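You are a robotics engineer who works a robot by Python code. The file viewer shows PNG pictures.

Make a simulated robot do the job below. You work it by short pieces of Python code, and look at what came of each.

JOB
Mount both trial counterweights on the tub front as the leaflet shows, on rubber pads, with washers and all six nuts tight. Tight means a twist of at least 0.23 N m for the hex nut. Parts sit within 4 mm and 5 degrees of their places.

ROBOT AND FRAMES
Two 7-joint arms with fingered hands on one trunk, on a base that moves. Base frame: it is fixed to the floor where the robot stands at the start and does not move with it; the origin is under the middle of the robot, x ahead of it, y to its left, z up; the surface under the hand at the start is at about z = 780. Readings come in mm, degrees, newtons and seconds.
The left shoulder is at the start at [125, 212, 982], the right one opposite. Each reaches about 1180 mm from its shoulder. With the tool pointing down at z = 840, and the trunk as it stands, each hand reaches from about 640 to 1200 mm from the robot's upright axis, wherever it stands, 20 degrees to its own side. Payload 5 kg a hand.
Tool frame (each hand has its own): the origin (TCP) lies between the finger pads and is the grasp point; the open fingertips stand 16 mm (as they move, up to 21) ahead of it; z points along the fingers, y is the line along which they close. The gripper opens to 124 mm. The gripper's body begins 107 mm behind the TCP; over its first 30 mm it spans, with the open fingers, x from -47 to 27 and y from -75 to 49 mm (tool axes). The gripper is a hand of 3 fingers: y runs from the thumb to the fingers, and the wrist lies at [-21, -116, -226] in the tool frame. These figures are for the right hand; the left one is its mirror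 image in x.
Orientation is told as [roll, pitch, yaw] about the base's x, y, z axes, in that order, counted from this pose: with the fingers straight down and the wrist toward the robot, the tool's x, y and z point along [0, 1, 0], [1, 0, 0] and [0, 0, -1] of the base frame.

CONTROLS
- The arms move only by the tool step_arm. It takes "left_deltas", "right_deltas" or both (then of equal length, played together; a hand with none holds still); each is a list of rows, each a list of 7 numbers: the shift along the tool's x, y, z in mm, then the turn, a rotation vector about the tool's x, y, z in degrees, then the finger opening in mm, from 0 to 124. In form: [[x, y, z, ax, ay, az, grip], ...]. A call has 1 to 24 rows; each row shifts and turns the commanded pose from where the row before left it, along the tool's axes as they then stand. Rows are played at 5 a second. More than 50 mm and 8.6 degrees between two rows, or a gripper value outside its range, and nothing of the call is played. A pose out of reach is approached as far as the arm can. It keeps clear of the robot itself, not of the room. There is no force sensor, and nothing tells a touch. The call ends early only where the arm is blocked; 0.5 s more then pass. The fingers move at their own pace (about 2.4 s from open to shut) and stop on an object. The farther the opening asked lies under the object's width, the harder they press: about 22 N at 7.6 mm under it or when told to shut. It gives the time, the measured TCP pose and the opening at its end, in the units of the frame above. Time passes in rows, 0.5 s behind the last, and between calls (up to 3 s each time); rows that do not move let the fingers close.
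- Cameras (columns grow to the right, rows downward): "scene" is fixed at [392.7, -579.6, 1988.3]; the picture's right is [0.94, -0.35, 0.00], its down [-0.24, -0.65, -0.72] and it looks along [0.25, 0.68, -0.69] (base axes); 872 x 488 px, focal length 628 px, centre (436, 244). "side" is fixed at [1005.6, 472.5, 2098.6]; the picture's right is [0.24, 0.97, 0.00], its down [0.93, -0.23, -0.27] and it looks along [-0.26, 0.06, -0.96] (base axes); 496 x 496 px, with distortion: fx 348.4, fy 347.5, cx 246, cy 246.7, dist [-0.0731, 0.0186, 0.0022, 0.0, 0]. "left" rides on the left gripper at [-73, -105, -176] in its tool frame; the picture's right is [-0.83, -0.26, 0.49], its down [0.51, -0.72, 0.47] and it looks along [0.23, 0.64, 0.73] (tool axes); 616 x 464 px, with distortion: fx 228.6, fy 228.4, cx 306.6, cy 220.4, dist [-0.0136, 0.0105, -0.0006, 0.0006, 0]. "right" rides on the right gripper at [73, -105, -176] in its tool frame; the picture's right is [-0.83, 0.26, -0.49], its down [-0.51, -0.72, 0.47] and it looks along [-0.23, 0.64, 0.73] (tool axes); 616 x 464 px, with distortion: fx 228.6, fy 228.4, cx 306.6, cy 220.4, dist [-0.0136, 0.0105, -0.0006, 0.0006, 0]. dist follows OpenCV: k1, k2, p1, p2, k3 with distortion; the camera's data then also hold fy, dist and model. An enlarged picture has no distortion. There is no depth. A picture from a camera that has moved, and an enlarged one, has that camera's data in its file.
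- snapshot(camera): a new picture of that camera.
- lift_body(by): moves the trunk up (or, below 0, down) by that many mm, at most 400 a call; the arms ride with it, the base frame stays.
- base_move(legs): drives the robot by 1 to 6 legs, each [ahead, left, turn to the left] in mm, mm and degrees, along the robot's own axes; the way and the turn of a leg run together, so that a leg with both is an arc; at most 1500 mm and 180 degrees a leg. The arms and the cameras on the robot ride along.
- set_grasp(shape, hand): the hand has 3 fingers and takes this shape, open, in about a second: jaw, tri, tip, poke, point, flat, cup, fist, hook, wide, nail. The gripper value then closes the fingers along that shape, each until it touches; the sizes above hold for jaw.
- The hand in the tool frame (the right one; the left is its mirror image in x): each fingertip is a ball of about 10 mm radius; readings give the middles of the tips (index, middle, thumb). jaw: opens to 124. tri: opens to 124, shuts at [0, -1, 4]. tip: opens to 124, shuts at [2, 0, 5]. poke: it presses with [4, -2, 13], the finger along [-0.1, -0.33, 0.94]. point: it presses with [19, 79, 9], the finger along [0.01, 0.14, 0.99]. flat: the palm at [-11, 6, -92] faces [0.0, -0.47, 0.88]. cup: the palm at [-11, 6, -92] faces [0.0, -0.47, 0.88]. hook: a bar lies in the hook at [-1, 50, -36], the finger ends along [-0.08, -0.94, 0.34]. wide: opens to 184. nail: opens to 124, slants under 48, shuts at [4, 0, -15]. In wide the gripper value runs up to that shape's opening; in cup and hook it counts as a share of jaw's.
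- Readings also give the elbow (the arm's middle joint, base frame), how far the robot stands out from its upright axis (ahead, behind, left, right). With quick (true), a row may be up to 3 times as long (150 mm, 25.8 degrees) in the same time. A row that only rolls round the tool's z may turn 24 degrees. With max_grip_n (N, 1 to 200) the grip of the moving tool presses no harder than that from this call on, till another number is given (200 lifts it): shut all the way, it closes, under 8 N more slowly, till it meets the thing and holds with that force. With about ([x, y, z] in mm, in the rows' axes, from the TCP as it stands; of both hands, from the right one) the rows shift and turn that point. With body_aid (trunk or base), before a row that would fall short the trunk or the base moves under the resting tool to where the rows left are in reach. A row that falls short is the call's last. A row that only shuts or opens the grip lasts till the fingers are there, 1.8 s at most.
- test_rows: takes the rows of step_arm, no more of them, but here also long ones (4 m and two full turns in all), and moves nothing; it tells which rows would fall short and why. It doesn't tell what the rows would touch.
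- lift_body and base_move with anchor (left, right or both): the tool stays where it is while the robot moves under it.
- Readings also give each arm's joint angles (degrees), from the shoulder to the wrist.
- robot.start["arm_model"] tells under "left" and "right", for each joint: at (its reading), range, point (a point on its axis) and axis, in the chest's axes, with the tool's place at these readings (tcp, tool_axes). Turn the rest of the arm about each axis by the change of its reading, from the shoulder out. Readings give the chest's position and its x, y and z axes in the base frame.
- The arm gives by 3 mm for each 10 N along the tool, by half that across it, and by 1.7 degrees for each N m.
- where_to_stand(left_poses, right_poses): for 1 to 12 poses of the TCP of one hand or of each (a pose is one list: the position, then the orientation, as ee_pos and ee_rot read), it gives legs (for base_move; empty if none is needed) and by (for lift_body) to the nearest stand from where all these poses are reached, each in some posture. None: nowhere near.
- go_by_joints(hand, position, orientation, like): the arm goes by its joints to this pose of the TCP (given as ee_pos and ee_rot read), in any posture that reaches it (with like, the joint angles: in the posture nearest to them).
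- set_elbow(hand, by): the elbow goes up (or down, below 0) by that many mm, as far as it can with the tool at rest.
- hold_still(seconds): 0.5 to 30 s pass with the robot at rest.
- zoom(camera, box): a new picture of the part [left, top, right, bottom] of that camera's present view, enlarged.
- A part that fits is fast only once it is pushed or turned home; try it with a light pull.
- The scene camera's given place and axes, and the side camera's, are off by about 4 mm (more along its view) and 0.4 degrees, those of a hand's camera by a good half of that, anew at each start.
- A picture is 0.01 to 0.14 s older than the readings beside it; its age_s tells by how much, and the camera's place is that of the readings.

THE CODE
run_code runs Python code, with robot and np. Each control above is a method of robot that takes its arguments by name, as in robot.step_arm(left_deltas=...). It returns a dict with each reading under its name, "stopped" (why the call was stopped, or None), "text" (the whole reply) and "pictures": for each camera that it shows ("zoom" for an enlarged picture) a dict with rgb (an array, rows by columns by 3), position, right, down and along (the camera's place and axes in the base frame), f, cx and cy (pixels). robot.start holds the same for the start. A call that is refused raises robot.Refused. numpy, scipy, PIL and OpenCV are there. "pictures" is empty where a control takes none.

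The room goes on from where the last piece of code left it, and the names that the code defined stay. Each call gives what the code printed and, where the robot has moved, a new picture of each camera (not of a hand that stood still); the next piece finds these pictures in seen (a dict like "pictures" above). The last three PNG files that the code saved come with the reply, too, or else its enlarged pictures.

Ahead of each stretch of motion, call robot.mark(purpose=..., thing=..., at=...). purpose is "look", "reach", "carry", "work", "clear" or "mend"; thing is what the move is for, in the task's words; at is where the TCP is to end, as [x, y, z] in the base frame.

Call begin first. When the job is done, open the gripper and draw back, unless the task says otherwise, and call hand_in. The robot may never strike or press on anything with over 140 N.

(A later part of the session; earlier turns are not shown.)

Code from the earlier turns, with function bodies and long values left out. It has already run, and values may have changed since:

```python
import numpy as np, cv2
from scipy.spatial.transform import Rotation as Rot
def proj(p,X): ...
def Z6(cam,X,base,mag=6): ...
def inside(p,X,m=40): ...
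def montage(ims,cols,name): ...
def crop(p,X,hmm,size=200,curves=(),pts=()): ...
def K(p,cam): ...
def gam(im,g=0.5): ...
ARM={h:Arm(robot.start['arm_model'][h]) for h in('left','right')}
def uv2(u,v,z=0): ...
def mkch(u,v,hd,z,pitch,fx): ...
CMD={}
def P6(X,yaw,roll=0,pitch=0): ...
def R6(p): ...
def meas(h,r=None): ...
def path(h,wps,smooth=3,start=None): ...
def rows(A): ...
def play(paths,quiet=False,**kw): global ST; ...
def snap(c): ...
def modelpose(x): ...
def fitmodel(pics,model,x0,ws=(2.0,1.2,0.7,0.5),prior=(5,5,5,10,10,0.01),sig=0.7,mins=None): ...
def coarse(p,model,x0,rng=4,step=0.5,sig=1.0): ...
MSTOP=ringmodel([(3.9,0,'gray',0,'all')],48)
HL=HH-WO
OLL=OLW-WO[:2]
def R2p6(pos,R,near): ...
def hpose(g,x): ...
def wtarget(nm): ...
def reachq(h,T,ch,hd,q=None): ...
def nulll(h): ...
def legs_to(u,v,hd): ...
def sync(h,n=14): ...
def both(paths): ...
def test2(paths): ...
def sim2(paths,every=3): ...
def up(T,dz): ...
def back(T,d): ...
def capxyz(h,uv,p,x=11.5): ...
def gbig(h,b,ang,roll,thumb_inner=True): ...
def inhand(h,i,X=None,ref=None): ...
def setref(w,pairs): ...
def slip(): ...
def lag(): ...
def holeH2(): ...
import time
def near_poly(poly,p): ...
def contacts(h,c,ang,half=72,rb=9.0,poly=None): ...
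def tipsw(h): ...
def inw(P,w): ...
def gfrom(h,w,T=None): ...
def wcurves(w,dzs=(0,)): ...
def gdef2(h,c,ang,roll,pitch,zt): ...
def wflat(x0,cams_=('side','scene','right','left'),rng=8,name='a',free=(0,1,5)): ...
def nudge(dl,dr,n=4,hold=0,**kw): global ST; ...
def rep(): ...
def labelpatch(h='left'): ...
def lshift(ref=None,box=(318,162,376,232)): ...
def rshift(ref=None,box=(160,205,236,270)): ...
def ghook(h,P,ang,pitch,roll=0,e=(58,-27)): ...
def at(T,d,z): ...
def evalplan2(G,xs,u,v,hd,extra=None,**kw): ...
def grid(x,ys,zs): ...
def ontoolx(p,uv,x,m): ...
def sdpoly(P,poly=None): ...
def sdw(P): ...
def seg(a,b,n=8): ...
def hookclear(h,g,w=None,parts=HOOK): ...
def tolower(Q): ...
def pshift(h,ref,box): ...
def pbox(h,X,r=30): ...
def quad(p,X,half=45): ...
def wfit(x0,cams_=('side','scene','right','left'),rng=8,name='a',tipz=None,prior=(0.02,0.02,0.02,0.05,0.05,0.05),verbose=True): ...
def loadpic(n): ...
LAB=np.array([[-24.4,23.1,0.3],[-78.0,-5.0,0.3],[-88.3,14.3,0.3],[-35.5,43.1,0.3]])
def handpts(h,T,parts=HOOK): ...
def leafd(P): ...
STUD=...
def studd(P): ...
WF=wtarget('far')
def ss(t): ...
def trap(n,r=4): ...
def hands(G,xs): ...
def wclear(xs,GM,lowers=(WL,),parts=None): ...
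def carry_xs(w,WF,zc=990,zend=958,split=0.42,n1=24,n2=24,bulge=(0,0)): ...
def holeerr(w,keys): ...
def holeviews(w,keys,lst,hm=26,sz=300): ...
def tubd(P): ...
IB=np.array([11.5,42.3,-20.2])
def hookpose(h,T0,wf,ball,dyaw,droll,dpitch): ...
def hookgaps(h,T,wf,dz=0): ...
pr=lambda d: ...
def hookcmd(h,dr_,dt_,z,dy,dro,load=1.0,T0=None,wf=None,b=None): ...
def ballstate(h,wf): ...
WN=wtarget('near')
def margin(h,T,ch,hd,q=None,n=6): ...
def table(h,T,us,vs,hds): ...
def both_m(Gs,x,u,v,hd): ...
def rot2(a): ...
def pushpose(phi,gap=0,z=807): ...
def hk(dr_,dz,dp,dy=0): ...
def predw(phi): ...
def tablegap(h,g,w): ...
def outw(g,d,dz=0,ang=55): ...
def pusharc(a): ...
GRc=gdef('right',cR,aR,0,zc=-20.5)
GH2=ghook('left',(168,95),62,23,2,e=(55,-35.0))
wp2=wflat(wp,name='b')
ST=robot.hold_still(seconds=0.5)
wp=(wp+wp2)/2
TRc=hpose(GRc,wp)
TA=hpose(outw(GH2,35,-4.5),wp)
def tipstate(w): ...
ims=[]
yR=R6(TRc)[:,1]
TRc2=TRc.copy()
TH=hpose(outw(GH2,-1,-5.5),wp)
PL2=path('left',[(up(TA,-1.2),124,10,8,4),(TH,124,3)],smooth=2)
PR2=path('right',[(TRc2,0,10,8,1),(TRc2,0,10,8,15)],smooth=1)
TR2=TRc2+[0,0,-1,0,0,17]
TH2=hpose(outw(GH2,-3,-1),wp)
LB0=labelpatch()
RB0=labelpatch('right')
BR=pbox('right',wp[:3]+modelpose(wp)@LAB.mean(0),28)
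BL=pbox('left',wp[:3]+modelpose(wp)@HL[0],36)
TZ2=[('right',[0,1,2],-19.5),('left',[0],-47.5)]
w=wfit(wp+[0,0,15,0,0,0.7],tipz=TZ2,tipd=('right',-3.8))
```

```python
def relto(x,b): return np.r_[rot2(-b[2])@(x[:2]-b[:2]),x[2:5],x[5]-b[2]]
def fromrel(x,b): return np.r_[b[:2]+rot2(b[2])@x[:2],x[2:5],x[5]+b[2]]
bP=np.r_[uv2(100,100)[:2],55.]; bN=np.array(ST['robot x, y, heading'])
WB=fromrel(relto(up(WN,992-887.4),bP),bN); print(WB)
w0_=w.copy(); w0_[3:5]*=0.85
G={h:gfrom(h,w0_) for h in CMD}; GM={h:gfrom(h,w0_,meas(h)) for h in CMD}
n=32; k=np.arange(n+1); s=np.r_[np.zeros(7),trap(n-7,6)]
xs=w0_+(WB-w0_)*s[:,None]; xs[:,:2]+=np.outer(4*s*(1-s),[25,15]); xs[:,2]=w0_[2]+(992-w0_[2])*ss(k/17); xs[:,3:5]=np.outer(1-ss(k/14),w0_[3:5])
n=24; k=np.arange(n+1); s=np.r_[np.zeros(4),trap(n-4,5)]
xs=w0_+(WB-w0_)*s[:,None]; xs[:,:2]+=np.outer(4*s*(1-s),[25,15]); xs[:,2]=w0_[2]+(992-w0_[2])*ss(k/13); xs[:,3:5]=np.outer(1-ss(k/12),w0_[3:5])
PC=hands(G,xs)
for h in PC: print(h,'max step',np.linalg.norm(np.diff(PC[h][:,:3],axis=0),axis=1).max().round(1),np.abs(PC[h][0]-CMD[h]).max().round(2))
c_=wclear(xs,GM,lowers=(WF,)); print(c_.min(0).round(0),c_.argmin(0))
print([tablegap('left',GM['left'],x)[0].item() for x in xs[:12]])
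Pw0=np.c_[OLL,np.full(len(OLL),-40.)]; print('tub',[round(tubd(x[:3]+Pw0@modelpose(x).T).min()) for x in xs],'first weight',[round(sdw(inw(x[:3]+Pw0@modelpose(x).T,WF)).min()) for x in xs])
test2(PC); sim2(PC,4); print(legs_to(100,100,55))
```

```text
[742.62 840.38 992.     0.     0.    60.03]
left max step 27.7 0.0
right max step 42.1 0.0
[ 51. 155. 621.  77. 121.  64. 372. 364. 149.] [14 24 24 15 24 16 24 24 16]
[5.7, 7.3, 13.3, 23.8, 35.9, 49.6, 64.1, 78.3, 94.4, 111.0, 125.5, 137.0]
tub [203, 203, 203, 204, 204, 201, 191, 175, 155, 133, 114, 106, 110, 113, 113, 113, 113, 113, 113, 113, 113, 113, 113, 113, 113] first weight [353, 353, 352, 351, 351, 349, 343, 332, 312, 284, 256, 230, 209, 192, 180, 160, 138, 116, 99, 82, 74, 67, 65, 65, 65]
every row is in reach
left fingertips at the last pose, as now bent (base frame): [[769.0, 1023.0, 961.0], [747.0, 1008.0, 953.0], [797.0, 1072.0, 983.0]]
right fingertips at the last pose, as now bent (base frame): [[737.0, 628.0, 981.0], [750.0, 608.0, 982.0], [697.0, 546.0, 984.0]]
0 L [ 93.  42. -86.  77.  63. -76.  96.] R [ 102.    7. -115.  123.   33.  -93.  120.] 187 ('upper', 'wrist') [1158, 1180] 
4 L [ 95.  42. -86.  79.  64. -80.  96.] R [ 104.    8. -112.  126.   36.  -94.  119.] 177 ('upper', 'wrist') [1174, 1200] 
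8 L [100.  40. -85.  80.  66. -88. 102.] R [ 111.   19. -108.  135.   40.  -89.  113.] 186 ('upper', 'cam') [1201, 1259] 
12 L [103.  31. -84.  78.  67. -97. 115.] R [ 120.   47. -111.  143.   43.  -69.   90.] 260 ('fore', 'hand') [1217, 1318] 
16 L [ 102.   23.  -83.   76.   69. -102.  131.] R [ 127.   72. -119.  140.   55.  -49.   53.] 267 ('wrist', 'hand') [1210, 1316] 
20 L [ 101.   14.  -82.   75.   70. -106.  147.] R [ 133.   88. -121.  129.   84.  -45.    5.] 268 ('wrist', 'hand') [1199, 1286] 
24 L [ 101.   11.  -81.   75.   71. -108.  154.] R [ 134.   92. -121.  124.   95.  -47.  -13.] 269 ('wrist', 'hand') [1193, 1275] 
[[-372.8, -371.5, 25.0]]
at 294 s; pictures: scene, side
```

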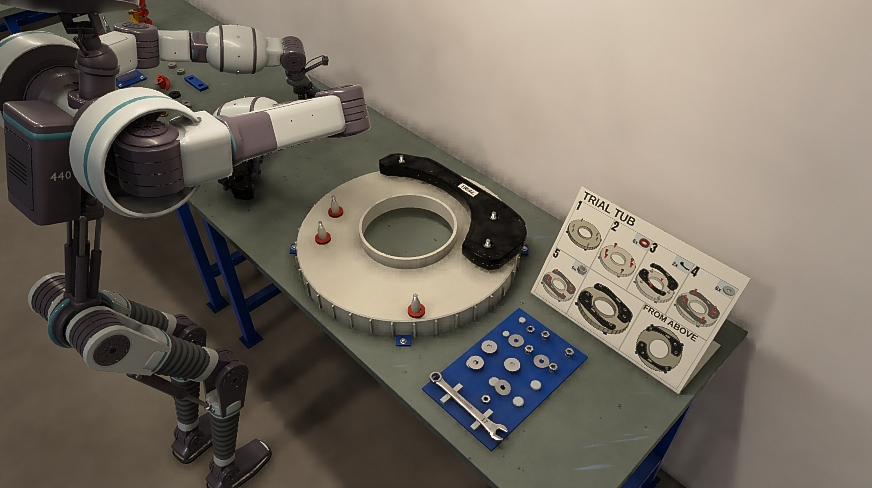

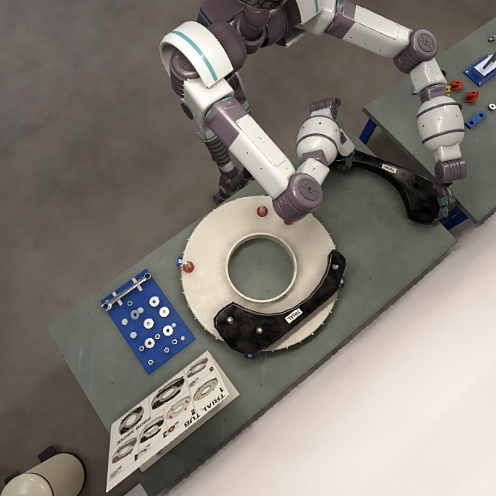

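```python
xs=carry_xs(w0_,WB,zc=992,zend=992,split=0.27,n1=20,n2=24,bulge=(55,28)); PC=hands(G,xs)
for h in PC: print(h,'max step',np.linalg.norm(np.diff(PC[h][:,:3],axis=0),axis=1).max().round(1))
c_=wclear(xs,GM,lowers=(WF,)); print(c_.min(0).round(0)); sim2(PC,6)
idx=np.unique(np.linspace(0,44,25).round().astype(int)); tr=robot.test_rows(**{h+'_deltas':[r_[:6]+[min(r_[6],124)] for r_ in rows(A[idx])] for h,A in PC.items()})['text']; print(tr[:200])
assert tr.startswith('every row') and c_.min()>20
LB0=labelpatch(); RB0=labelpatch('right')
robot.mark(purpose='carry',thing='second counterweight',at=[float(v) for v in hpose(G['left'],WN)[:3]])
play({h:A[:21] for h,A in PC.items()},quiet=True); rep(); print(pshift('left',LB0,BL),pshift('right',RB0,BR))
w2=wfit(xs[20],tipz=TZ2,tipd=('right',-3.8)); print(xs[20]); tipstate(w2)
```

```text
left max step 19.0
right max step 22.7
[ 51. 155. 621.  44. 121.  59. 372. 359. 124.]
0 L [ 93.  42. -86.  77.  63. -76.  96.] R [ 102.    7. -115.  123.   33.  -93.  120.] 187 ('upper', 'wrist') [1158, 1180] 
6 L [ 97.  43. -86.  80.  65. -83.  97.] R [ 106.   10. -109.  129.   39.  -95.  118.] 166 ('upper', 'cam') [1189, 1221] 
12 L [103.  37. -84.  78.  67. -92. 101.] R [ 114.   24. -103.  137.   46.  -87.  108.] 187 ('upper', 'cam') [1223, 1290] 
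18 L [104.  32. -84.  74.  67. -94. 107.] R [ 116.   37. -106.  139.   44.  -77.   96.] 241 ('fore', 'hand') [1223, 1302] 
24 L [104.  29. -84.  72.  67. -95. 110.] R [ 117.   45. -107.  139.   45.  -71.   89.] 249 ('fore', 'hand') [1221, 1306] 
30 L [103.  22. -83.  69.  68. -99. 122.] R [ 122.   65. -112.  137.   52.  -53.   61.] 267 ('wrist', 'hand') [1216, 1311] 
36 L [ 102.   16.  -83.   71.   69. -104.  137.] R [ 127.   81. -116.  131.   73.  -44.   23.] 267 ('wrist', 'hand') [1207, 1298] 
42 L [ 101.   11.  -81.   75.   70. -108.  153.] R [ 128.   91. -116.  124.   94.  -47.  -11.] 269 ('wrist', 'hand') [1194, 1278] 
44 L [ 101.   11.  -81.   75.   71. -108.  154.] R [ 128.   92. -116.  124.   95.  -47.  -13.] 269 ('wrist', 'hand') [1193, 1277] 
every row is in reach
left fingertips at the last pose, as now bent (base frame): [[769.0, 1023.0, 960.0], [747.0, 1008.0, 953.0], [797.0, 1072.0, 983.0]]
right fingertips at the last pose, as now ben
left moved [ 84.  -62.  175.9  -0.3  -0.4  10.5] lag [-2.4 -3.3 11.8  2.7 -0.8 -0.2] [[-11.2, 42.0, -19.3], [14.7, 47.1, -11.8], [-62.0, 59.7, -50.7]]
right moved [ 137.8 -100.9  174.6    1.7    2.4   11.1] lag [-2.4 -0.3  8.6  0.4  0.5  2.6] [[3.1, 44.0, 4.5], [-15.6, 27.9, 4.0], [14.2, -47.9, 4.3]]
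None (array([-1.05,  1.64]), 0.969)
weight [ 629.55 1144.26  991.03   -0.61   -0.64   34.43] [('sideH1', 0.3), ('sideH2', 0.8), ('sideH3', 0.7), ('sideL', 1.7), ('sideL', 1.5), ('sideL', 2.1), ('sideL', 2.1), ('sceneH1', 0.3), ('rightH2', 1.5), ('rightL', 2.5), ('rightL', 2.3), ('rightL', 2.1), ('rightL', 2.0), ('leftH2', 3.0)] [1.2, 2.3] holes [[767.2, 1238.0, 991.6], [660.8, 1225.0, 990.5], [504.8, 906.0, 992.2]]
[ 629.84 1143.75  992.     -0.     -0.     34.23]
left [([172.5, 68.6, -45.2], -14.7), ([150.2, 82.4, -53.0], -20.8), ([231.6, 69.5, -25.3], 37.5)]
right [([-184.9, -104.1, -19.0], 3.1), ([-198.1, -125.0, -19.3], 4.7), ([-277.4, -106.7, -16.6], 14.0)]
at 298 s; pictures: scene, right, left, side, a.png
```

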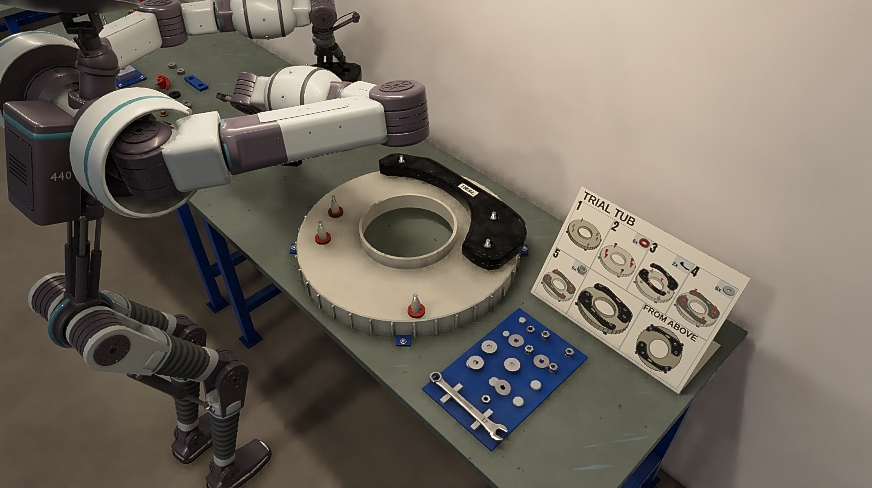

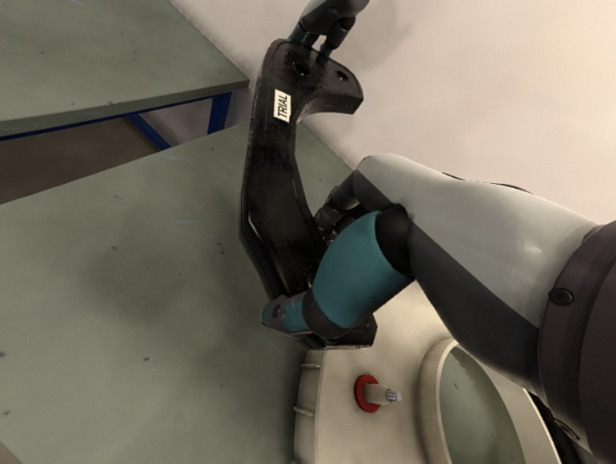

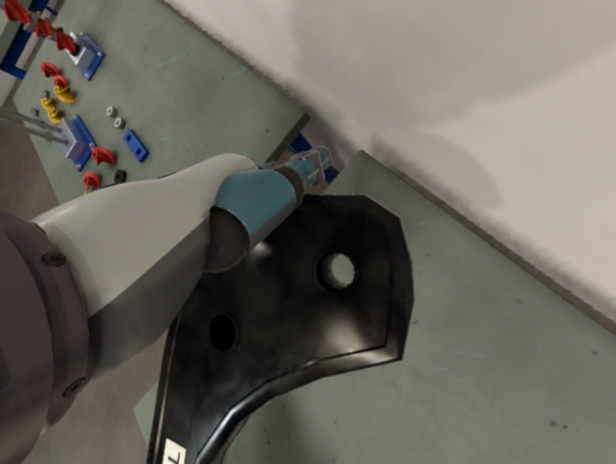

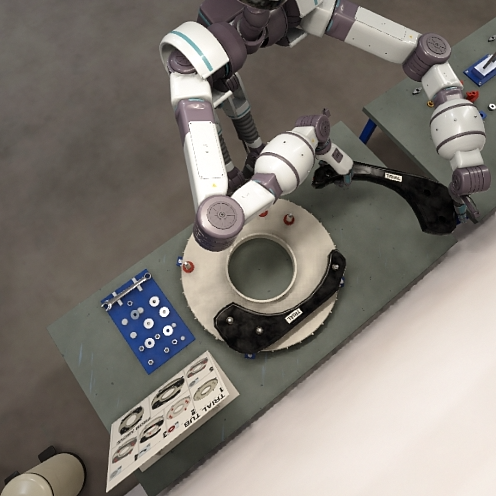

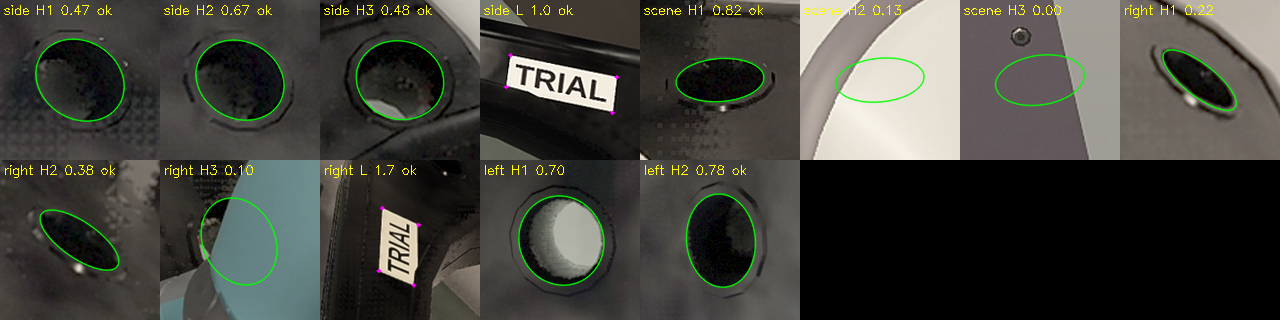

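```python
play({h:A[20:] for h,A in PC.items()},quiet=True); rep(); print(ST['left_joint angles'],ST['right_joint angles'],ST['stands out'])
w3=wfit(xs[-1],tipz=TZ2,tipd=('right',-4.5)); print(xs[-1]); tipstate(w3)
# where the hands go while the base drives its arc
leg=legs_to(100,100,55)[0]; bN=np.array(ST['robot x, y, heading']); b=bN.copy(); xr=relto(w3,bN); X=[]
for i in range(20):
    b[2]+=leg[2]/40; b[:2]+=rot2(b[2])@np.array(leg[:2])/20; b[2]+=leg[2]/40; X.append(fromrel(xr,b))
GM={h:gfrom(h,w3,meas(h)) for h in CMD}
print(leg,b,wclear(X,GM,lowers=(WF,)).min(0).round(0),X[-1])
```

```text
left moved [ 141.5 -335.   177.3    2.7  -10.8   36.6] lag [-1.8 -2.5 10.4  2.5  0.7 -0.4] [[-11.3, 41.8, -19.8], [15.9, 45.8, -12.0], [-62.0, 59.7, -50.7]]
right moved [ 361.4 -439.7  175.     0.9    2.8   37.1] lag [-3.7  2.5  8.2 -0.3  0.5  2.4] [[3.1, 44.0, 4.5], [-15.8, 29.0, 3.8], [14.2, -47.9, 4.3]]
[101.9, 12.2, -84.3, 74.8, 74.5, -103.3, 153.6] [122.8, 92.2, -111.4, 123.9, 91.7, -45.0, -9.3] [879.0, 260.0, 360.0, 772.0]
weight [744.22 837.2  991.9   -0.28  -1.34  60.39] [('sideL', 1.2), ('sideL', 0.7), ('sideL', 1.2), ('sideL', 1.3), ('sceneH1', 0.2), ('sceneH2', 0.2), ('sceneL', 1.1), ('sceneL', 1.4), ('sceneL', 0.8), ('sceneL', 1.1), ('rightH1', 1.2), ('rightH2', 1.0), ('rightL', 1.5), ('rightL', 2.6), ('rightL', 1.2), ('rightL', 1.0), ('leftH2', 3.9)] [0.9, 3.4] holes [[827.0, 981.7, 993.1], [737.0, 923.5, 991.3], [736.3, 568.4, 993.0]]
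[742.62 840.38 992.    -0.    -0.    60.03]
left [([173.7, 70.4, -44.1], -12.8), ([149.6, 83.9, -51.6], -20.0), ([232.6, 71.4, -24.8], 39.4)]
right [([-185.7, -103.1, -19.1], 1.8), ([-197.8, -124.0, -19.6], 4.6), ([-278.2, -105.8, -17.0], 15.2)]
[-372.8, -371.5, 25.0] [ 50.91 131.99  55.  ] [ 49.  55. 603. 119. 107.  63. 344. 373. 154.] [580.2  581.39 991.9   -0.28  -1.34  85.39]
at 303 s; pictures: scene, right, left, side, a.png
```

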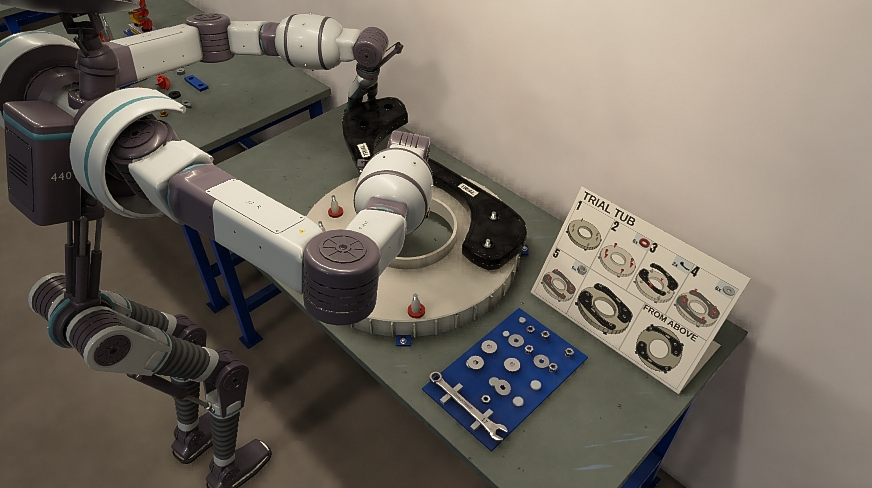

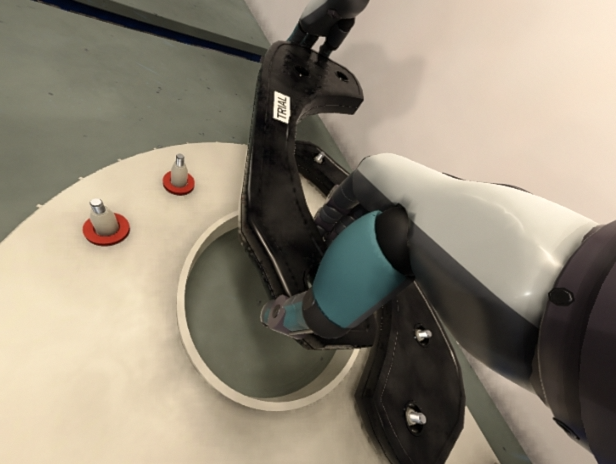

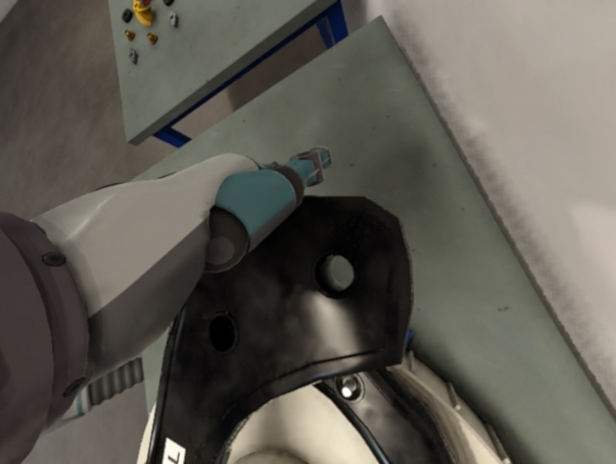

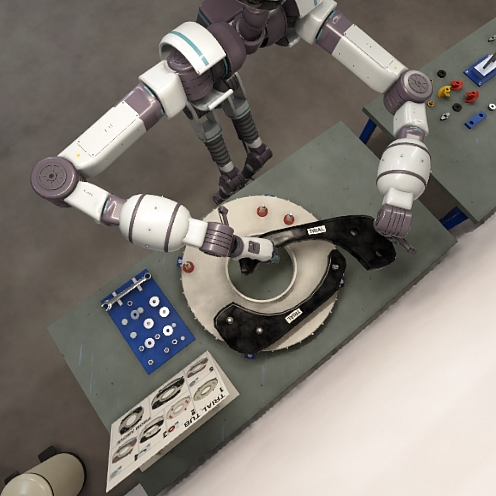

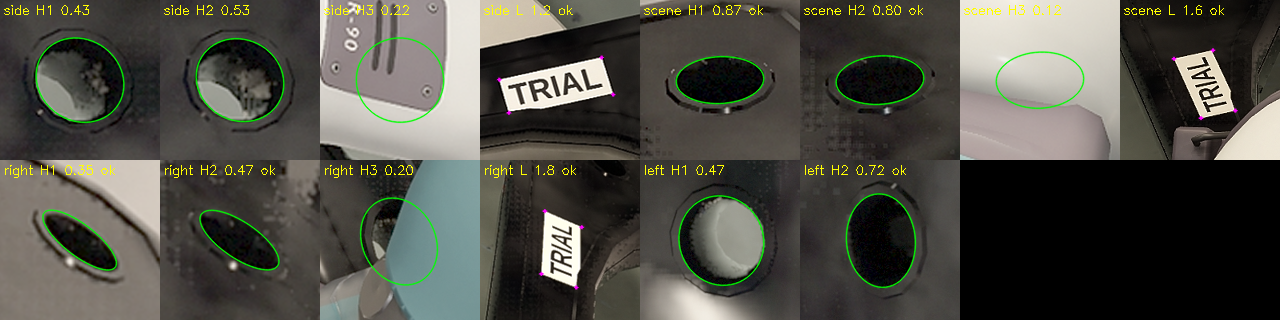

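```python
b0_=np.array(ST['robot x, y, heading']); Cold={h:CMD[h].copy() for h in CMD}
ST=robot.base_move(legs=[leg]); print(ST['text'][:60],ST['stopped'],ST['robot x, y, heading'])
b1_=np.array(ST['robot x, y, heading']); dh=b1_[2]-b0_[2]
for h in CMD:
    CMD[h][:2]=b1_[:2]+rot2(dh)@(Cold[h][:2]-b0_[:2]); CMD[h][3:5]=rot2(dh)@Cold[h][3:5]; CMD[h][5]+=dh; sync(h)
rep()
x=w3.copy(); x[:2]=b1_[:2]+rot2(dh)@(w3[:2]-b0_[:2]); x[3:5]=rot2(dh)@w3[3:5]; x[5]+=dh; print(x)
w4=wfit(x,tipz=TZ2,tipd=('right',-5)); tipstate(w4); holeerr(w4,'BAF')
```

```text
t: 307.4
left_ee_pos: [562.3, 717.5, 945.6]
left_ee_rot: [1. None [42.3, 129.7, 54.1]
sync left [561.44 715.54 957.85 -12.26 -17.22 146.67] was [557.9  712.68 956.67 -12.21 -17.14 146.51] rms 0.35
sync right [668.6  334.92 986.66  -1.15   3.    95.37] was [665.   333.08 986.71  -1.17   3.14  95.4 ] rms 0.42
left moved [ -81.3 -595.2  176.6    9.2  -18.    60.7] lag [-0.9 -2.  12.2  2.   1.3 -0.2] [[-11.3, 41.8, -19.8], [15.9, 45.8, -12.0], [-62.0, 59.7, -50.7]]
right moved [ 304.4 -685.9  174.3   -0.6    2.6   61.1] lag [-4.2 -1.4  8.9 -0.2  0.3  2.5] [[3.7, 45.1, 4.9], [-15.8, 29.0, 3.8], [14.5, -47.2, 3.4]]
[578.58 570.73 991.9    0.29  -1.34  84.49]
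weight [581.85 572.48 991.71   0.09  -0.77  84.5 ] [('sideL', 0.9), ('sideL', 1.2), ('sideL', 0.9), ('sideL', 1.0), ('sceneH1', 0.5), ('sceneH2', 0.3), ('sceneL', 0.3), ('sceneL', 2.0), ('sceneL', 0.1), ('sceneL', 0.4), ('rightH1', 1.2), ('rightH2', 0.4), ('rightL', 1.4), ('rightL', 1.6), ('rightL', 1.1), ('rightL', 1.2), ('leftH2', 3.6)] [0.6, 3.1] holes [[598.4, 738.2, 992.2], [540.0, 648.3, 991.3], [684.4, 323.9, 992.7]]
left [([174.0, 69.5, -44.4], -12.9), ([150.0, 83.0, -52.1], -20.5), ([232.9, 70.5, -24.8], 39.2)]
right [([-182.4, -102.5, -20.1], 4.1), ([-195.5, -124.1, -19.9], 6.6), ([-275.3, -105.4, -16.6], 12.9)]
hole bottoms - studs {'B': [6.5, -11.2, 51.6], 'A': [5.6, -10.4, 50.7], 'F': [2.7, -12.1, 52.1]}
at 307 s; pictures: scene, right, left, side, a.png
```

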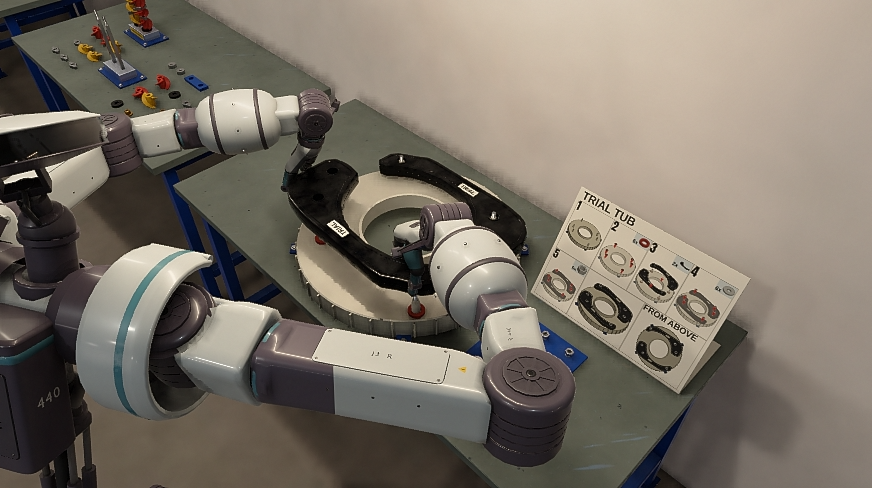

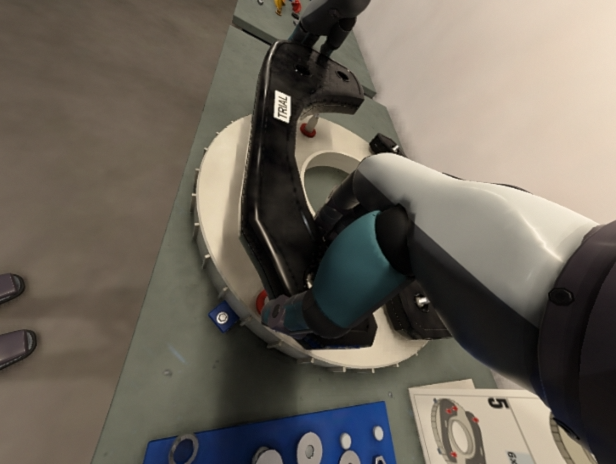

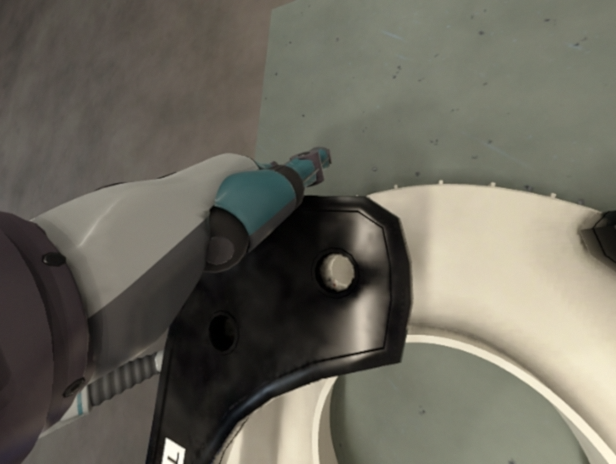

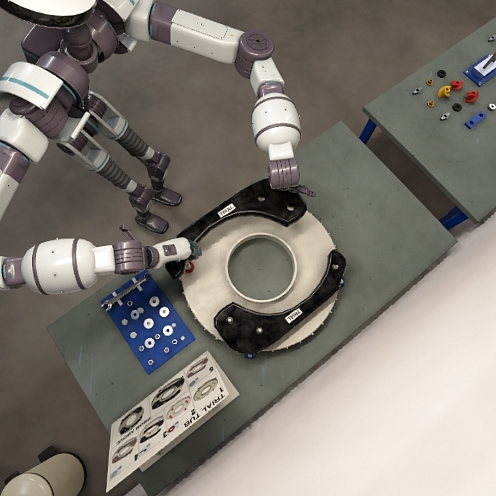

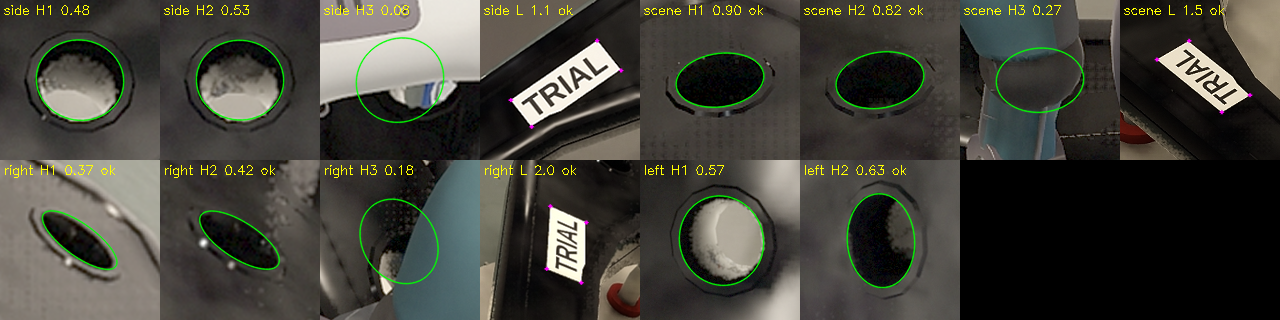

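```python
w4c=w4.copy(); w4c[3:5]*=0.7
G={h:gfrom(h,w4c) for h in CMD}
t1=up(WN,952-887.4); t2=up(WN,918-887.4)
xs3=np.vstack([w4c+(t1-w4c)*a for a in(0,0.1,0.3,0.55,0.8)]+[t1+(t2-t1)*a for a in(0,0.17,0.34,0.51,0.68,0.82,0.93,1)])
PC=hands(G,xs3); tr=robot.test_rows(**{h+'_deltas':[r_[:6]+[min(r_[6],124)] for r_ in rows(A)] for h,A in PC.items()})['text']; assert tr.startswith('every row'),tr
play(PC,quiet=True); rep(); print(ST['left_joint angles'])
w5=wfit(xs3[-1],tipz=TZ2,tipd=('right',-4.5),name='b'); holeerr(w5,'BAF'); tipstate(w5)
montage(holeviews(w5,'BAF',[('side',0),('side',1),('side',2),('scene',2),('left',0),('left',1)]),6,'a')
```

```text
left moved [ -87.5 -587.   104.1    9.4  -17.7   61.2] lag [-0.8  0.7 11.1  1.8  1.4 -0.2] [[-11.3, 41.8, -19.8], [15.9, 45.8, -12.0], [-62.0, 59.7, -50.7]]
right moved [ 302.6 -677.9   99.8   -0.6    3.1   61.8] lag [-4.7  2.5  9.1 -0.2  0.4  2.3] [[3.7, 45.1, 4.9], [-15.8, 29.0, 3.8], [14.5, -47.2, 3.4]]
[97.9, 11.9, -86.7, 71.6, 71.4, -98.8, 152.1]
weight [577.44 581.93 917.83   0.21  -0.6   84.97] [('sideL', 0.7), ('sideL', 1.3), ('sideL', 0.8), ('sideL', 0.9), ('sceneH1', 0.2), ('sceneH2', 0.1), ('sceneL', 0.8), ('sceneL', 1.5), ('sceneL', 0.6), ('sceneL', 0.9), ('rightH1', 1.9), ('rightH2', 2.0), ('rightL', 2.7), ('rightL', 2.9), ('rightL', 2.5), ('rightL', 2.3), ('leftH2', 3.1)] [0.7, 4.3] holes [[592.6, 747.8, 918.6], [535.0, 657.4, 917.7], [682.1, 334.2, 918.0]]
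hole bottoms - studs {'B': [0.6, -1.6, -22.0], 'A': [0.5, -1.2, -22.9], 'F': [0.2, -1.7, -22.6]}
left [([172.8, 69.8, -43.2], -13.8), ([148.8, 83.3, -50.8], -21.0), ([231.7, 70.8, -23.7], 38.3)]
right [([-184.7, -103.1, -20.0], 2.7), ([-197.7, -124.9, -20.0], 5.1), ([-277.5, -106.4, -16.3], 14.2)]
at 310 s; pictures: scene, right, left, side, b.png, a.png
```

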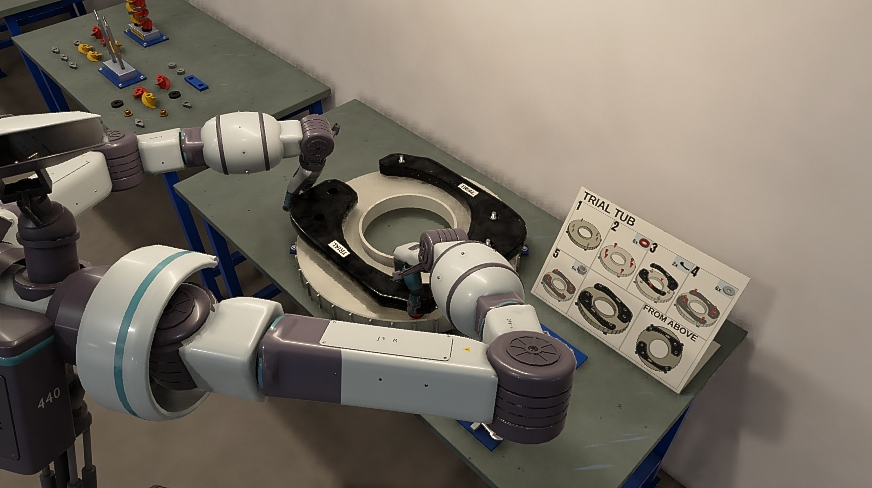

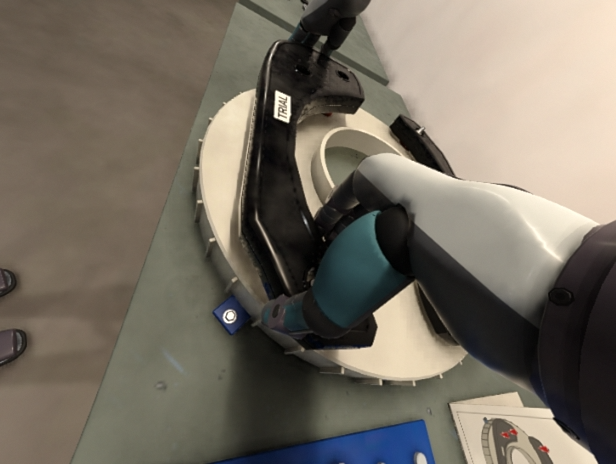

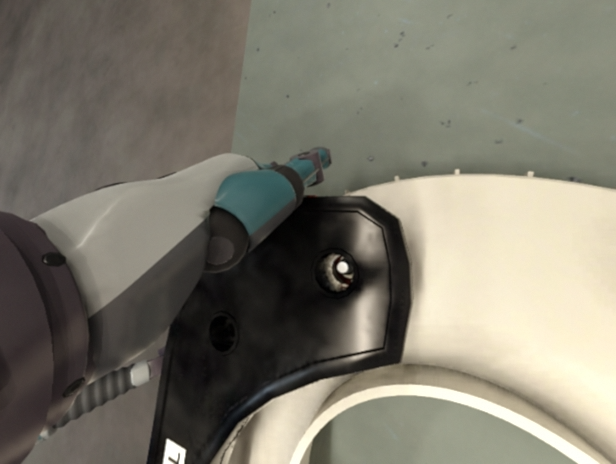

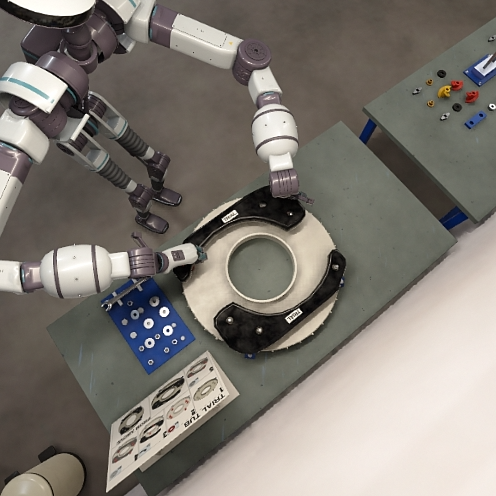

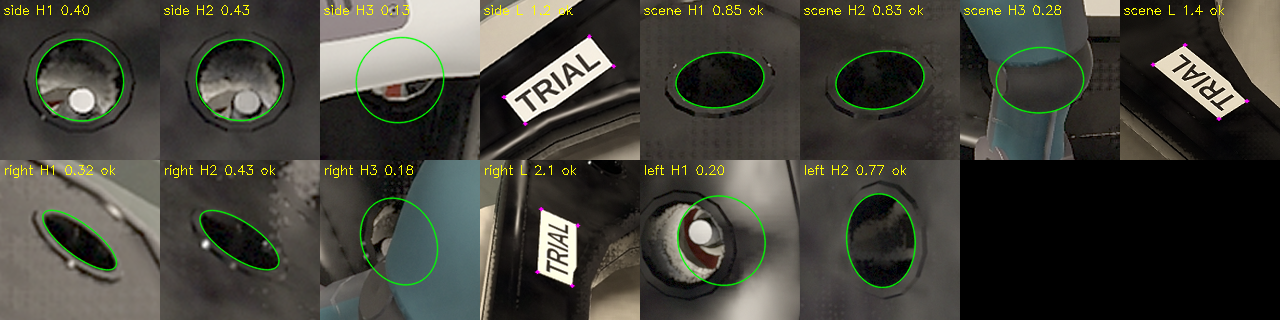

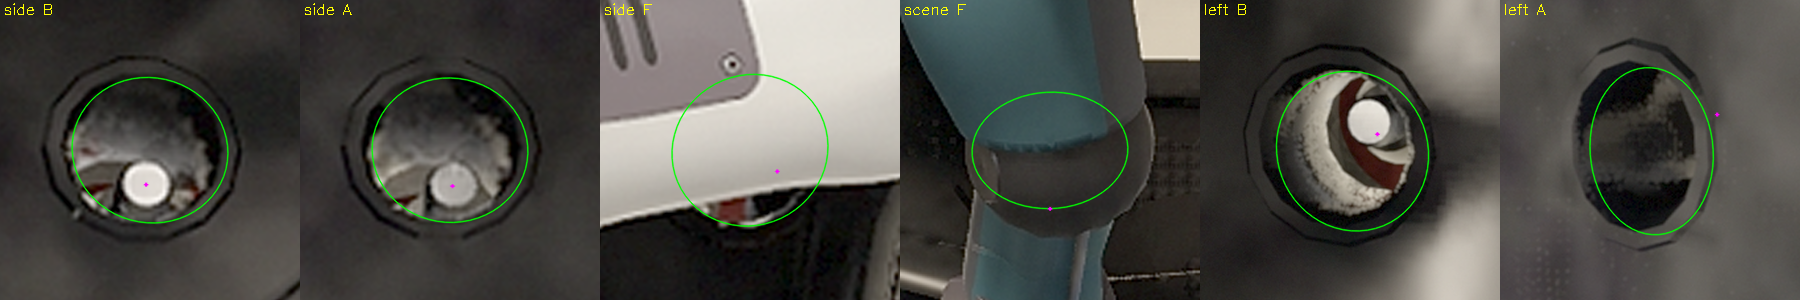

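```python
Tm=meas('left'); Tc0=CMD['left'][:6].copy(); Rlag=R6(Tc0)@R6(Tm).T; plag=Tc0[:3]-Tm[:3]
b0=inw(Tm[:3]+R6(Tm)@(IB*[-1,1,1]),WN); print(b0,plag)
nO=np.array([np.cos(np.radians(52)),np.sin(np.radians(52))])
def hookcmdL(dr_,z,dy,dro,load,cmd=True):
    T=hookpose('left',Tm,WN,np.r_[b0[:2]+dr_*nO,z],dy,dro,0)
    if not cmd: return T
    Rl=Rot.from_rotvec(load*Rot.from_matrix(Rlag).as_rotvec()).as_matrix()
    return R2p6(T[:3]+plag*load,Rl@R6(T),T[5])
print(hookcmdL(0,b0[2],0,0,1)-Tc0,pr(hookgaps('left',Tm,w5)))
KEYS=[(0,-27,0,3,1),(4,-31,-3,7,1),(11,-34.5,-7,10,1),(18,-38,-11,12,1),(23,-42.5,-13,12,0.75),(26,-45.5,-13,12,0.35),(29,-46.5,-13,12,0.0),(33,-42,-13,12,0)]
for k_ in KEYS:
    T=hookcmdL(*k_,cmd=False); Q=inw(T[:3]+np.array([IB*[-1,1,1],[15.5,46,-12]])@R6(T).T,WN); dzw=max(0,k_[1]+44-max(0,sdpoly(Q)[0])*0.8)
    print(k_,pr(hookgaps('left',T,WN,dzw)),'edge',sdpoly(Q).round(1),'z',Q[:,2].round(1))
```

```text
[171.94  69.49 -12.55] [-0.76  0.66 11.07]
[0. 0. 0. 0. 0. 0.] {'iW': -7.7, 'mW': 0.1, 'tW': 2.1, 'iT': 22.0, 'mT': 15.0, 'leaf': 578.8, 'plan': -32.5}
(0, -27, 0, 3, 1) {'iW': -6.6, 'mW': -0.5, 'tW': 0.1, 'iT': 7.5, 'mT': 1.9, 'leaf': 575.6, 'plan': -33.5} edge [-14.8 -21.7] z [-27.  -33.8]
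(4, -31, -3, 7, 1) {'iW': -6.4, 'mW': -1.1, 'tW': -0.8, 'iT': 3.6, 'mT': -0.1, 'leaf': 579.2, 'plan': -27.5} edge [-11.1 -15.6] z [-31. -36.]
(11, -34.5, -7, 10, 1) {'iW': -6.0, 'mW': -2.2, 'tW': -0.1, 'iT': 0.8, 'mT': 0.6, 'leaf': 584.2, 'plan': -18.1} edge [-4.7 -6.1] z [-34.5 -38.1]
(18, -38, -11, 12, 1) {'iW': -6.7, 'mW': -2.7, 'tW': 2.9, 'iT': -0.7, 'mT': 2.1, 'leaf': 585.0, 'plan': -12.1} edge [1.8 3.3] z [-38.  -40.7]
(23, -42.5, -13, 12, 0.75) {'iW': -3.0, 'mW': 2.1, 'tW': 5.3, 'iT': -2.0, 'mT': 5.4, 'leaf': 585.6, 'plan': -7.6} edge [6.4 9.3] z [-42.5 -45.2]
(26, -45.5, -13, 12, 0.35) {'iW': 0.8, 'mW': 6.2, 'tW': 5.7, 'iT': -0.0, 'mT': 5.1, 'leaf': 587.9, 'plan': -4.8} edge [ 9.1 12.3] z [-45.5 -48.2]
(29, -46.5, -13, 12, 0.0) {'iW': 3.8, 'mW': 9.3, 'tW': 7.5, 'iT': 1.4, 'mT': 7.3, 'leaf': 590.7, 'plan': -2.0} edge [11.9 15.3] z [-46.5 -49.2]
(33, -42, -13, 12, 0) {'iW': 6.1, 'mW': 11.4, 'tW': 13.0, 'iT': 6.8, 'mT': 12.7, 'leaf': 595.5, 'plan': 1.7} edge [15.8 19.3] z [-42.  -44.7]
at 310 s; pictures: none, as the robot has not moved
```

```python
robot.mark(purpose='carry',thing='second counterweight',at=[float(v) for v in hookcmdL(*KEYS[6])[:3]])
Rseat=CMD['right'][:6]+[1,0,-36.5,0,0,0]
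play({'right':path('right',[(Rseat,None,4.5)],smooth=2),'left':path('left',[(hookcmdL(0,-26.5,0,3,1),None,4,8,7)],smooth=2)},quiet=True); rep(); ballstate('left',WN)
w6=wfit(np.r_[WN[:2],896,2,0,WN[5]],tipz=[('right',[0,1,2],-19),('left',[0],-44)],tipd=('right',-4.5),name=None); holeerr(w6,'BAF')
assert (w6[:3]+modelpose(w6)@HL[2])[2]<892 and abs(CMD['left'][2]-meas('left')[2]-10)<4
wps=[(hookcmdL(*k_),None,50,8,2) for k_ in KEYS[1:7]]
play({'left':path('left',wps,smooth=2),'right':path('right',[(CMD['right'][:6]+[1.5,-1,-3,0,0,0],None,50,8,4)],smooth=1)},quiet=True); rep(); ballstate('left',WN)
def ringviews(lst,name='a',z=887.4):
    ims=[]
    for cam,k_ in lst:
        base=K(snap(cam),cam); X=np.r_[STUD[k_],z]
        if not inside(base,X,5): continue
        p=K(Z6(cam,X,base,6),cam); p=dict(p,rgb=gam(p['rgb'],0.55))
        S=np.r_[STUD[k_],900.6]; y0,_=coarse(p,MSTOP,np.r_[S,0,0,0],4,step=0.35); y,fr=fitmodel([p],MSTOP,y0,ws=(0.9,0.6,0.5),prior=(5,5,0.001,0.001,0.001,0.001))
        d=(y[:3]-S) if fr>0.45 else np.zeros(3)
        g=np.linspace(-24,24,288); gx,gy=np.meshgrid(g,-g); P=np.stack([gx,gy,0*gx],-1).reshape(-1,3)+X+d
        uv_=proj(p,P).reshape(288,288,2).astype(np.float32)-0.5; im=cv2.remap(p['rgb'],uv_[...,0],uv_[...,1],cv2.INTER_CUBIC)
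        for r_ in(13.5,16.5): cv2.circle(im,(144,144),int(r_*6),(0,255,0),1,cv2.LINE_AA)
        cv2.putText(im,'%s %s %s'%(cam,k_,d[:2].round(1)),(3,14),0,0.5,(255,255,0),1); ims.append(im)
    montage(ims,6,name)
ringviews([('side','B'),('side','A'),('scene','B'),('scene','A'),('left','B'),('left','A')])
```

```text
left moved [ -89.4 -587.2   90.1    6.9  -15.8   60.2] lag [ 0.4  0.1 11.7  1.8  1.2  0.2] [[-11.3, 42.6, -19.1], [14.4, 47.7, -11.9], [-62.0, 59.7, -50.7]]
right moved [ 303.  -675.6   72.3    0.     3.5   62. ] lag [-4.1  0.2  0.1 -0.9  0.   2.1] [[3.7, 45.1, 4.9], [-15.8, 29.0, 3.8], [14.5, -47.2, 3.4]]
left balls in seat frame [[172.3, 70.5, -28.1], [150.3, 85.1, -34.6]] edge [-14.  -18.7] radius [283.6 286.1] tub gap [9.9 3.4]
weight [577.52 582.78 897.55   1.79   0.05  85.19] [('sideL', 0.7), ('sideL', 0.9), ('sideL', 0.8), ('sideL', 0.8), ('sceneH1', 0.2), ('sceneH2', 0.2), ('sceneL', 0.6), ('sceneL', 1.7), ('sceneL', 0.3), ('sceneL', 0.7), ('rightH2', 0.5), ('rightL', 1.8), ('rightL', 2.0), ('rightL', 1.5), ('rightL', 1.0), ('leftH2', 3.4)] [0.5, 0.1] holes [[592.0, 748.6, 902.7], [534.8, 658.0, 899.9], [683.1, 335.6, 889.7]]
hole bottoms - studs {'B': [-0.4, 0.4, -37.9], 'A': [-0.2, 0.6, -40.6], 'F': [0.8, 0.7, -50.9]}
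left moved [-121.  -574.9   71.8   -2.6   -5.    45.9] lag [-0.  -0.8  1.1 -0.1 -0.  -0.1] [[-11.3, 42.6, -19.1], [15.2, 46.2, -11.0], [-62.0, 59.7, -50.7]]
right moved [ 302.6 -676.6   69.2   -0.8    3.3   62. ] lag [-2.2  0.2  0.2 -0.1  0.2  2.1] [[3.4, 46.8, 5.1], [-15.8, 30.2, 3.7], [15.3, -44.7, 4.1]]
left balls in seat frame [[190.1, 92.7, -48.6], [170.7, 112.6, -51.3]] edge [12.4 15.5] radius [311.8 319.8] tub gap [3.6 9.3]
at 316 s; pictures: scene, right, left, side, a.png
```

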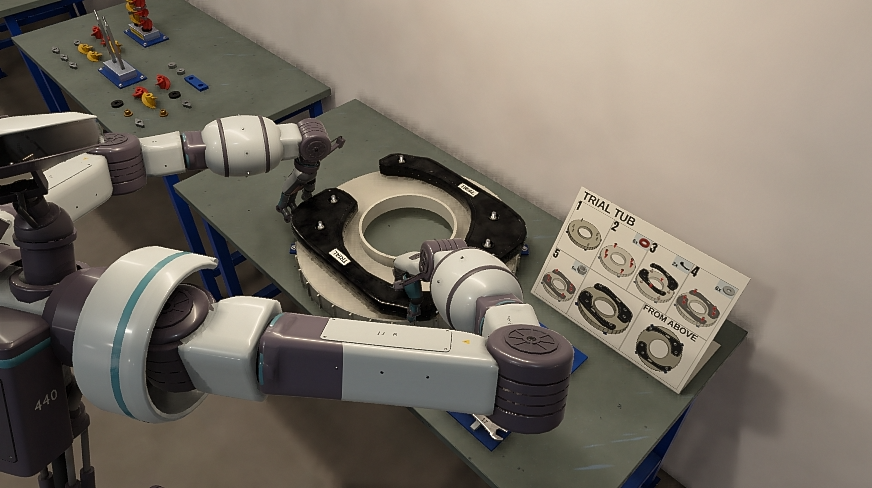

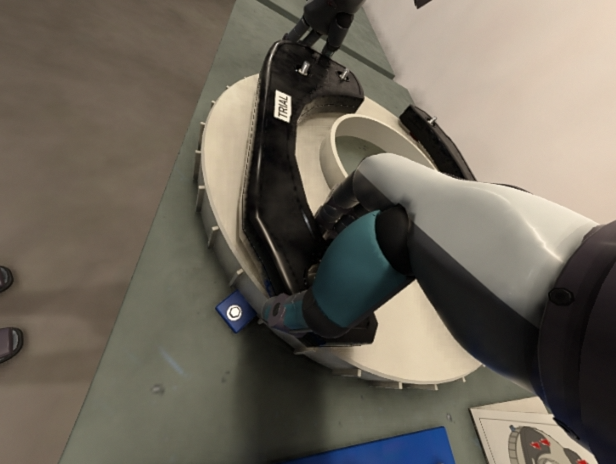

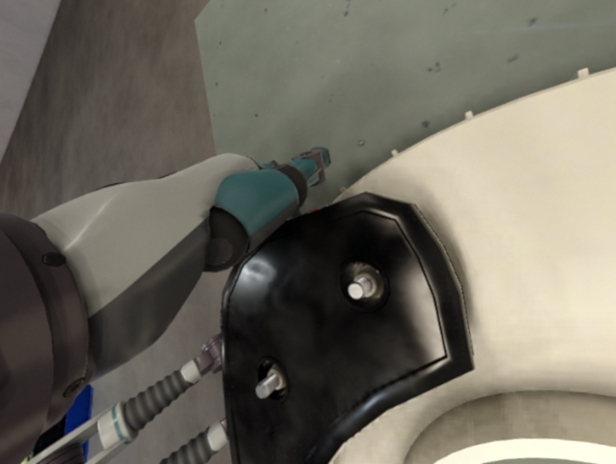

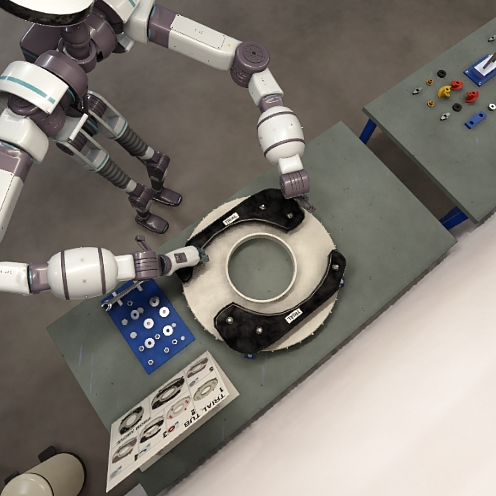

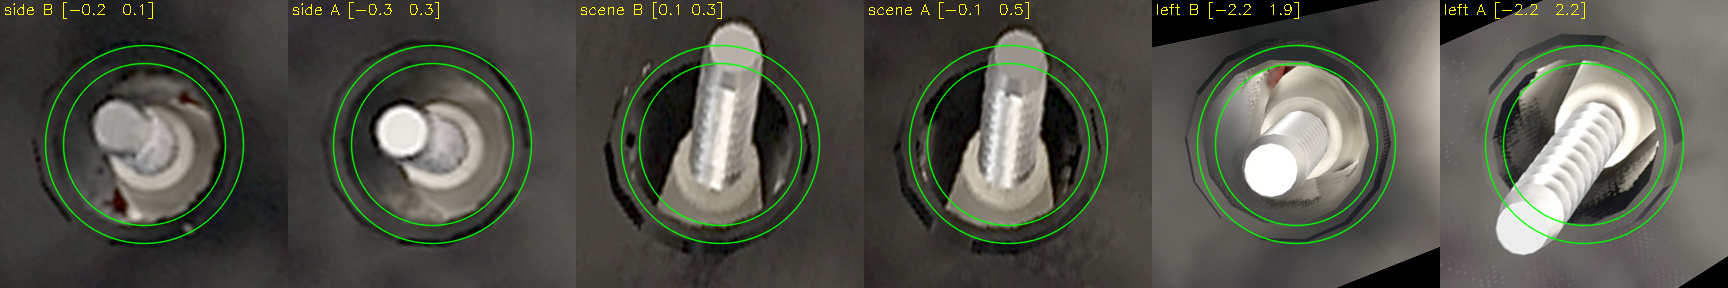

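```python
def yawspan(h,ch,hd,X,y0=None,step=12):
    y0=hd+(15 if h=='right' else -15) if y0 is None else y0
    m_,q0=margin(h,P6(X,y0),ch,hd,n=2)
    if m_<0: return None
    out=[]
    for s in(-1,1):
        q=q0.copy(); y=y0
        for i in range(16):
            T=P6(X,y+s*step); q2,ep,er,pts=ARM[h].ik(T[:3],R6(T),q,ch,it=10,null=nulll(h),gain=0.4)
            lo=np.minimum(q2-ARM[h].rng[:,0],ARM[h].rng[:,1]-q2); lo[3]=min(q2[3]-15,ARM[h].rng[3,1]-q2[3])
            if ep>1 or er>0.5 or lo.min()<2 or np.abs(q2-q).max()>32: break
            q=q2; y+=s*step
        out.append(y)
    return tuple(int(o) for o in out)
t0_=time.time()
PTS={k:np.r_[v,890] for k,v in STUD.items()}; PTS.update(w0=np.array([770,180,790.]),n0=np.array([754,87,785.]),n5=np.array([983,129,790.]))
for u,v,hd in((91.4,101,54),(214,310,24),(150,250,35),(100,200,40),(170,330,24)):
    ch=mkch(u,v,hd,1295,22.7,42); print(u,v,hd,{k:yawspan('right',ch,hd,X) for k,X in PTS.items()})
print(time.time()-t0_)
```

```text
91.4 101 54 {'A': (-39, 261), 'B': (-75, 249), 'C': (9, 81), 'D': (-75, 129), 'E': (-99, 213), 'F': (-51, 261), 'w0': (69, 69), 'n0': (69, 69), 'n5': (57, 189)}
214 310 24 {'A': (-33, 231), 'B': (-57, 231), 'C': (-45, 123), 'D': (-105, 135), 'E': (-105, 207), 'F': (-69, 231), 'w0': (-93, 51), 'n0': (39, 39), 'n5': (-153, 123)}
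150 250 35 {'A': (-34, 242), 'B': (-58, 242), 'C': (-22, 98), 'D': (-94, 122), 'E': (-106, 206), 'F': (-58, 242), 'w0': (-94, 50), 'n0': (50, 50), 'n5': (38, 134)}
100 200 40 {'A': (-41, 247), 'B': (-77, 247), 'C': (-5, 79), 'D': (-65, 103), 'E': (-113, 163), 'F': (-65, 247), 'w0': (-89, 55), 'n0': (55, 55), 'n5': (43, 127)}
170 330 24 {'A': (-45, 231), 'B': (-57, 231), 'C': (-33, 99), 'D': (-81, 111), 'E': (-117, 195), 'F': (-69, 231), 'w0': (-105, 219), 'n0': (39, 39), 'n5': (-129, 99)}
8.841758251190186
at 316 s; pictures: none, as the robot has not moved
```

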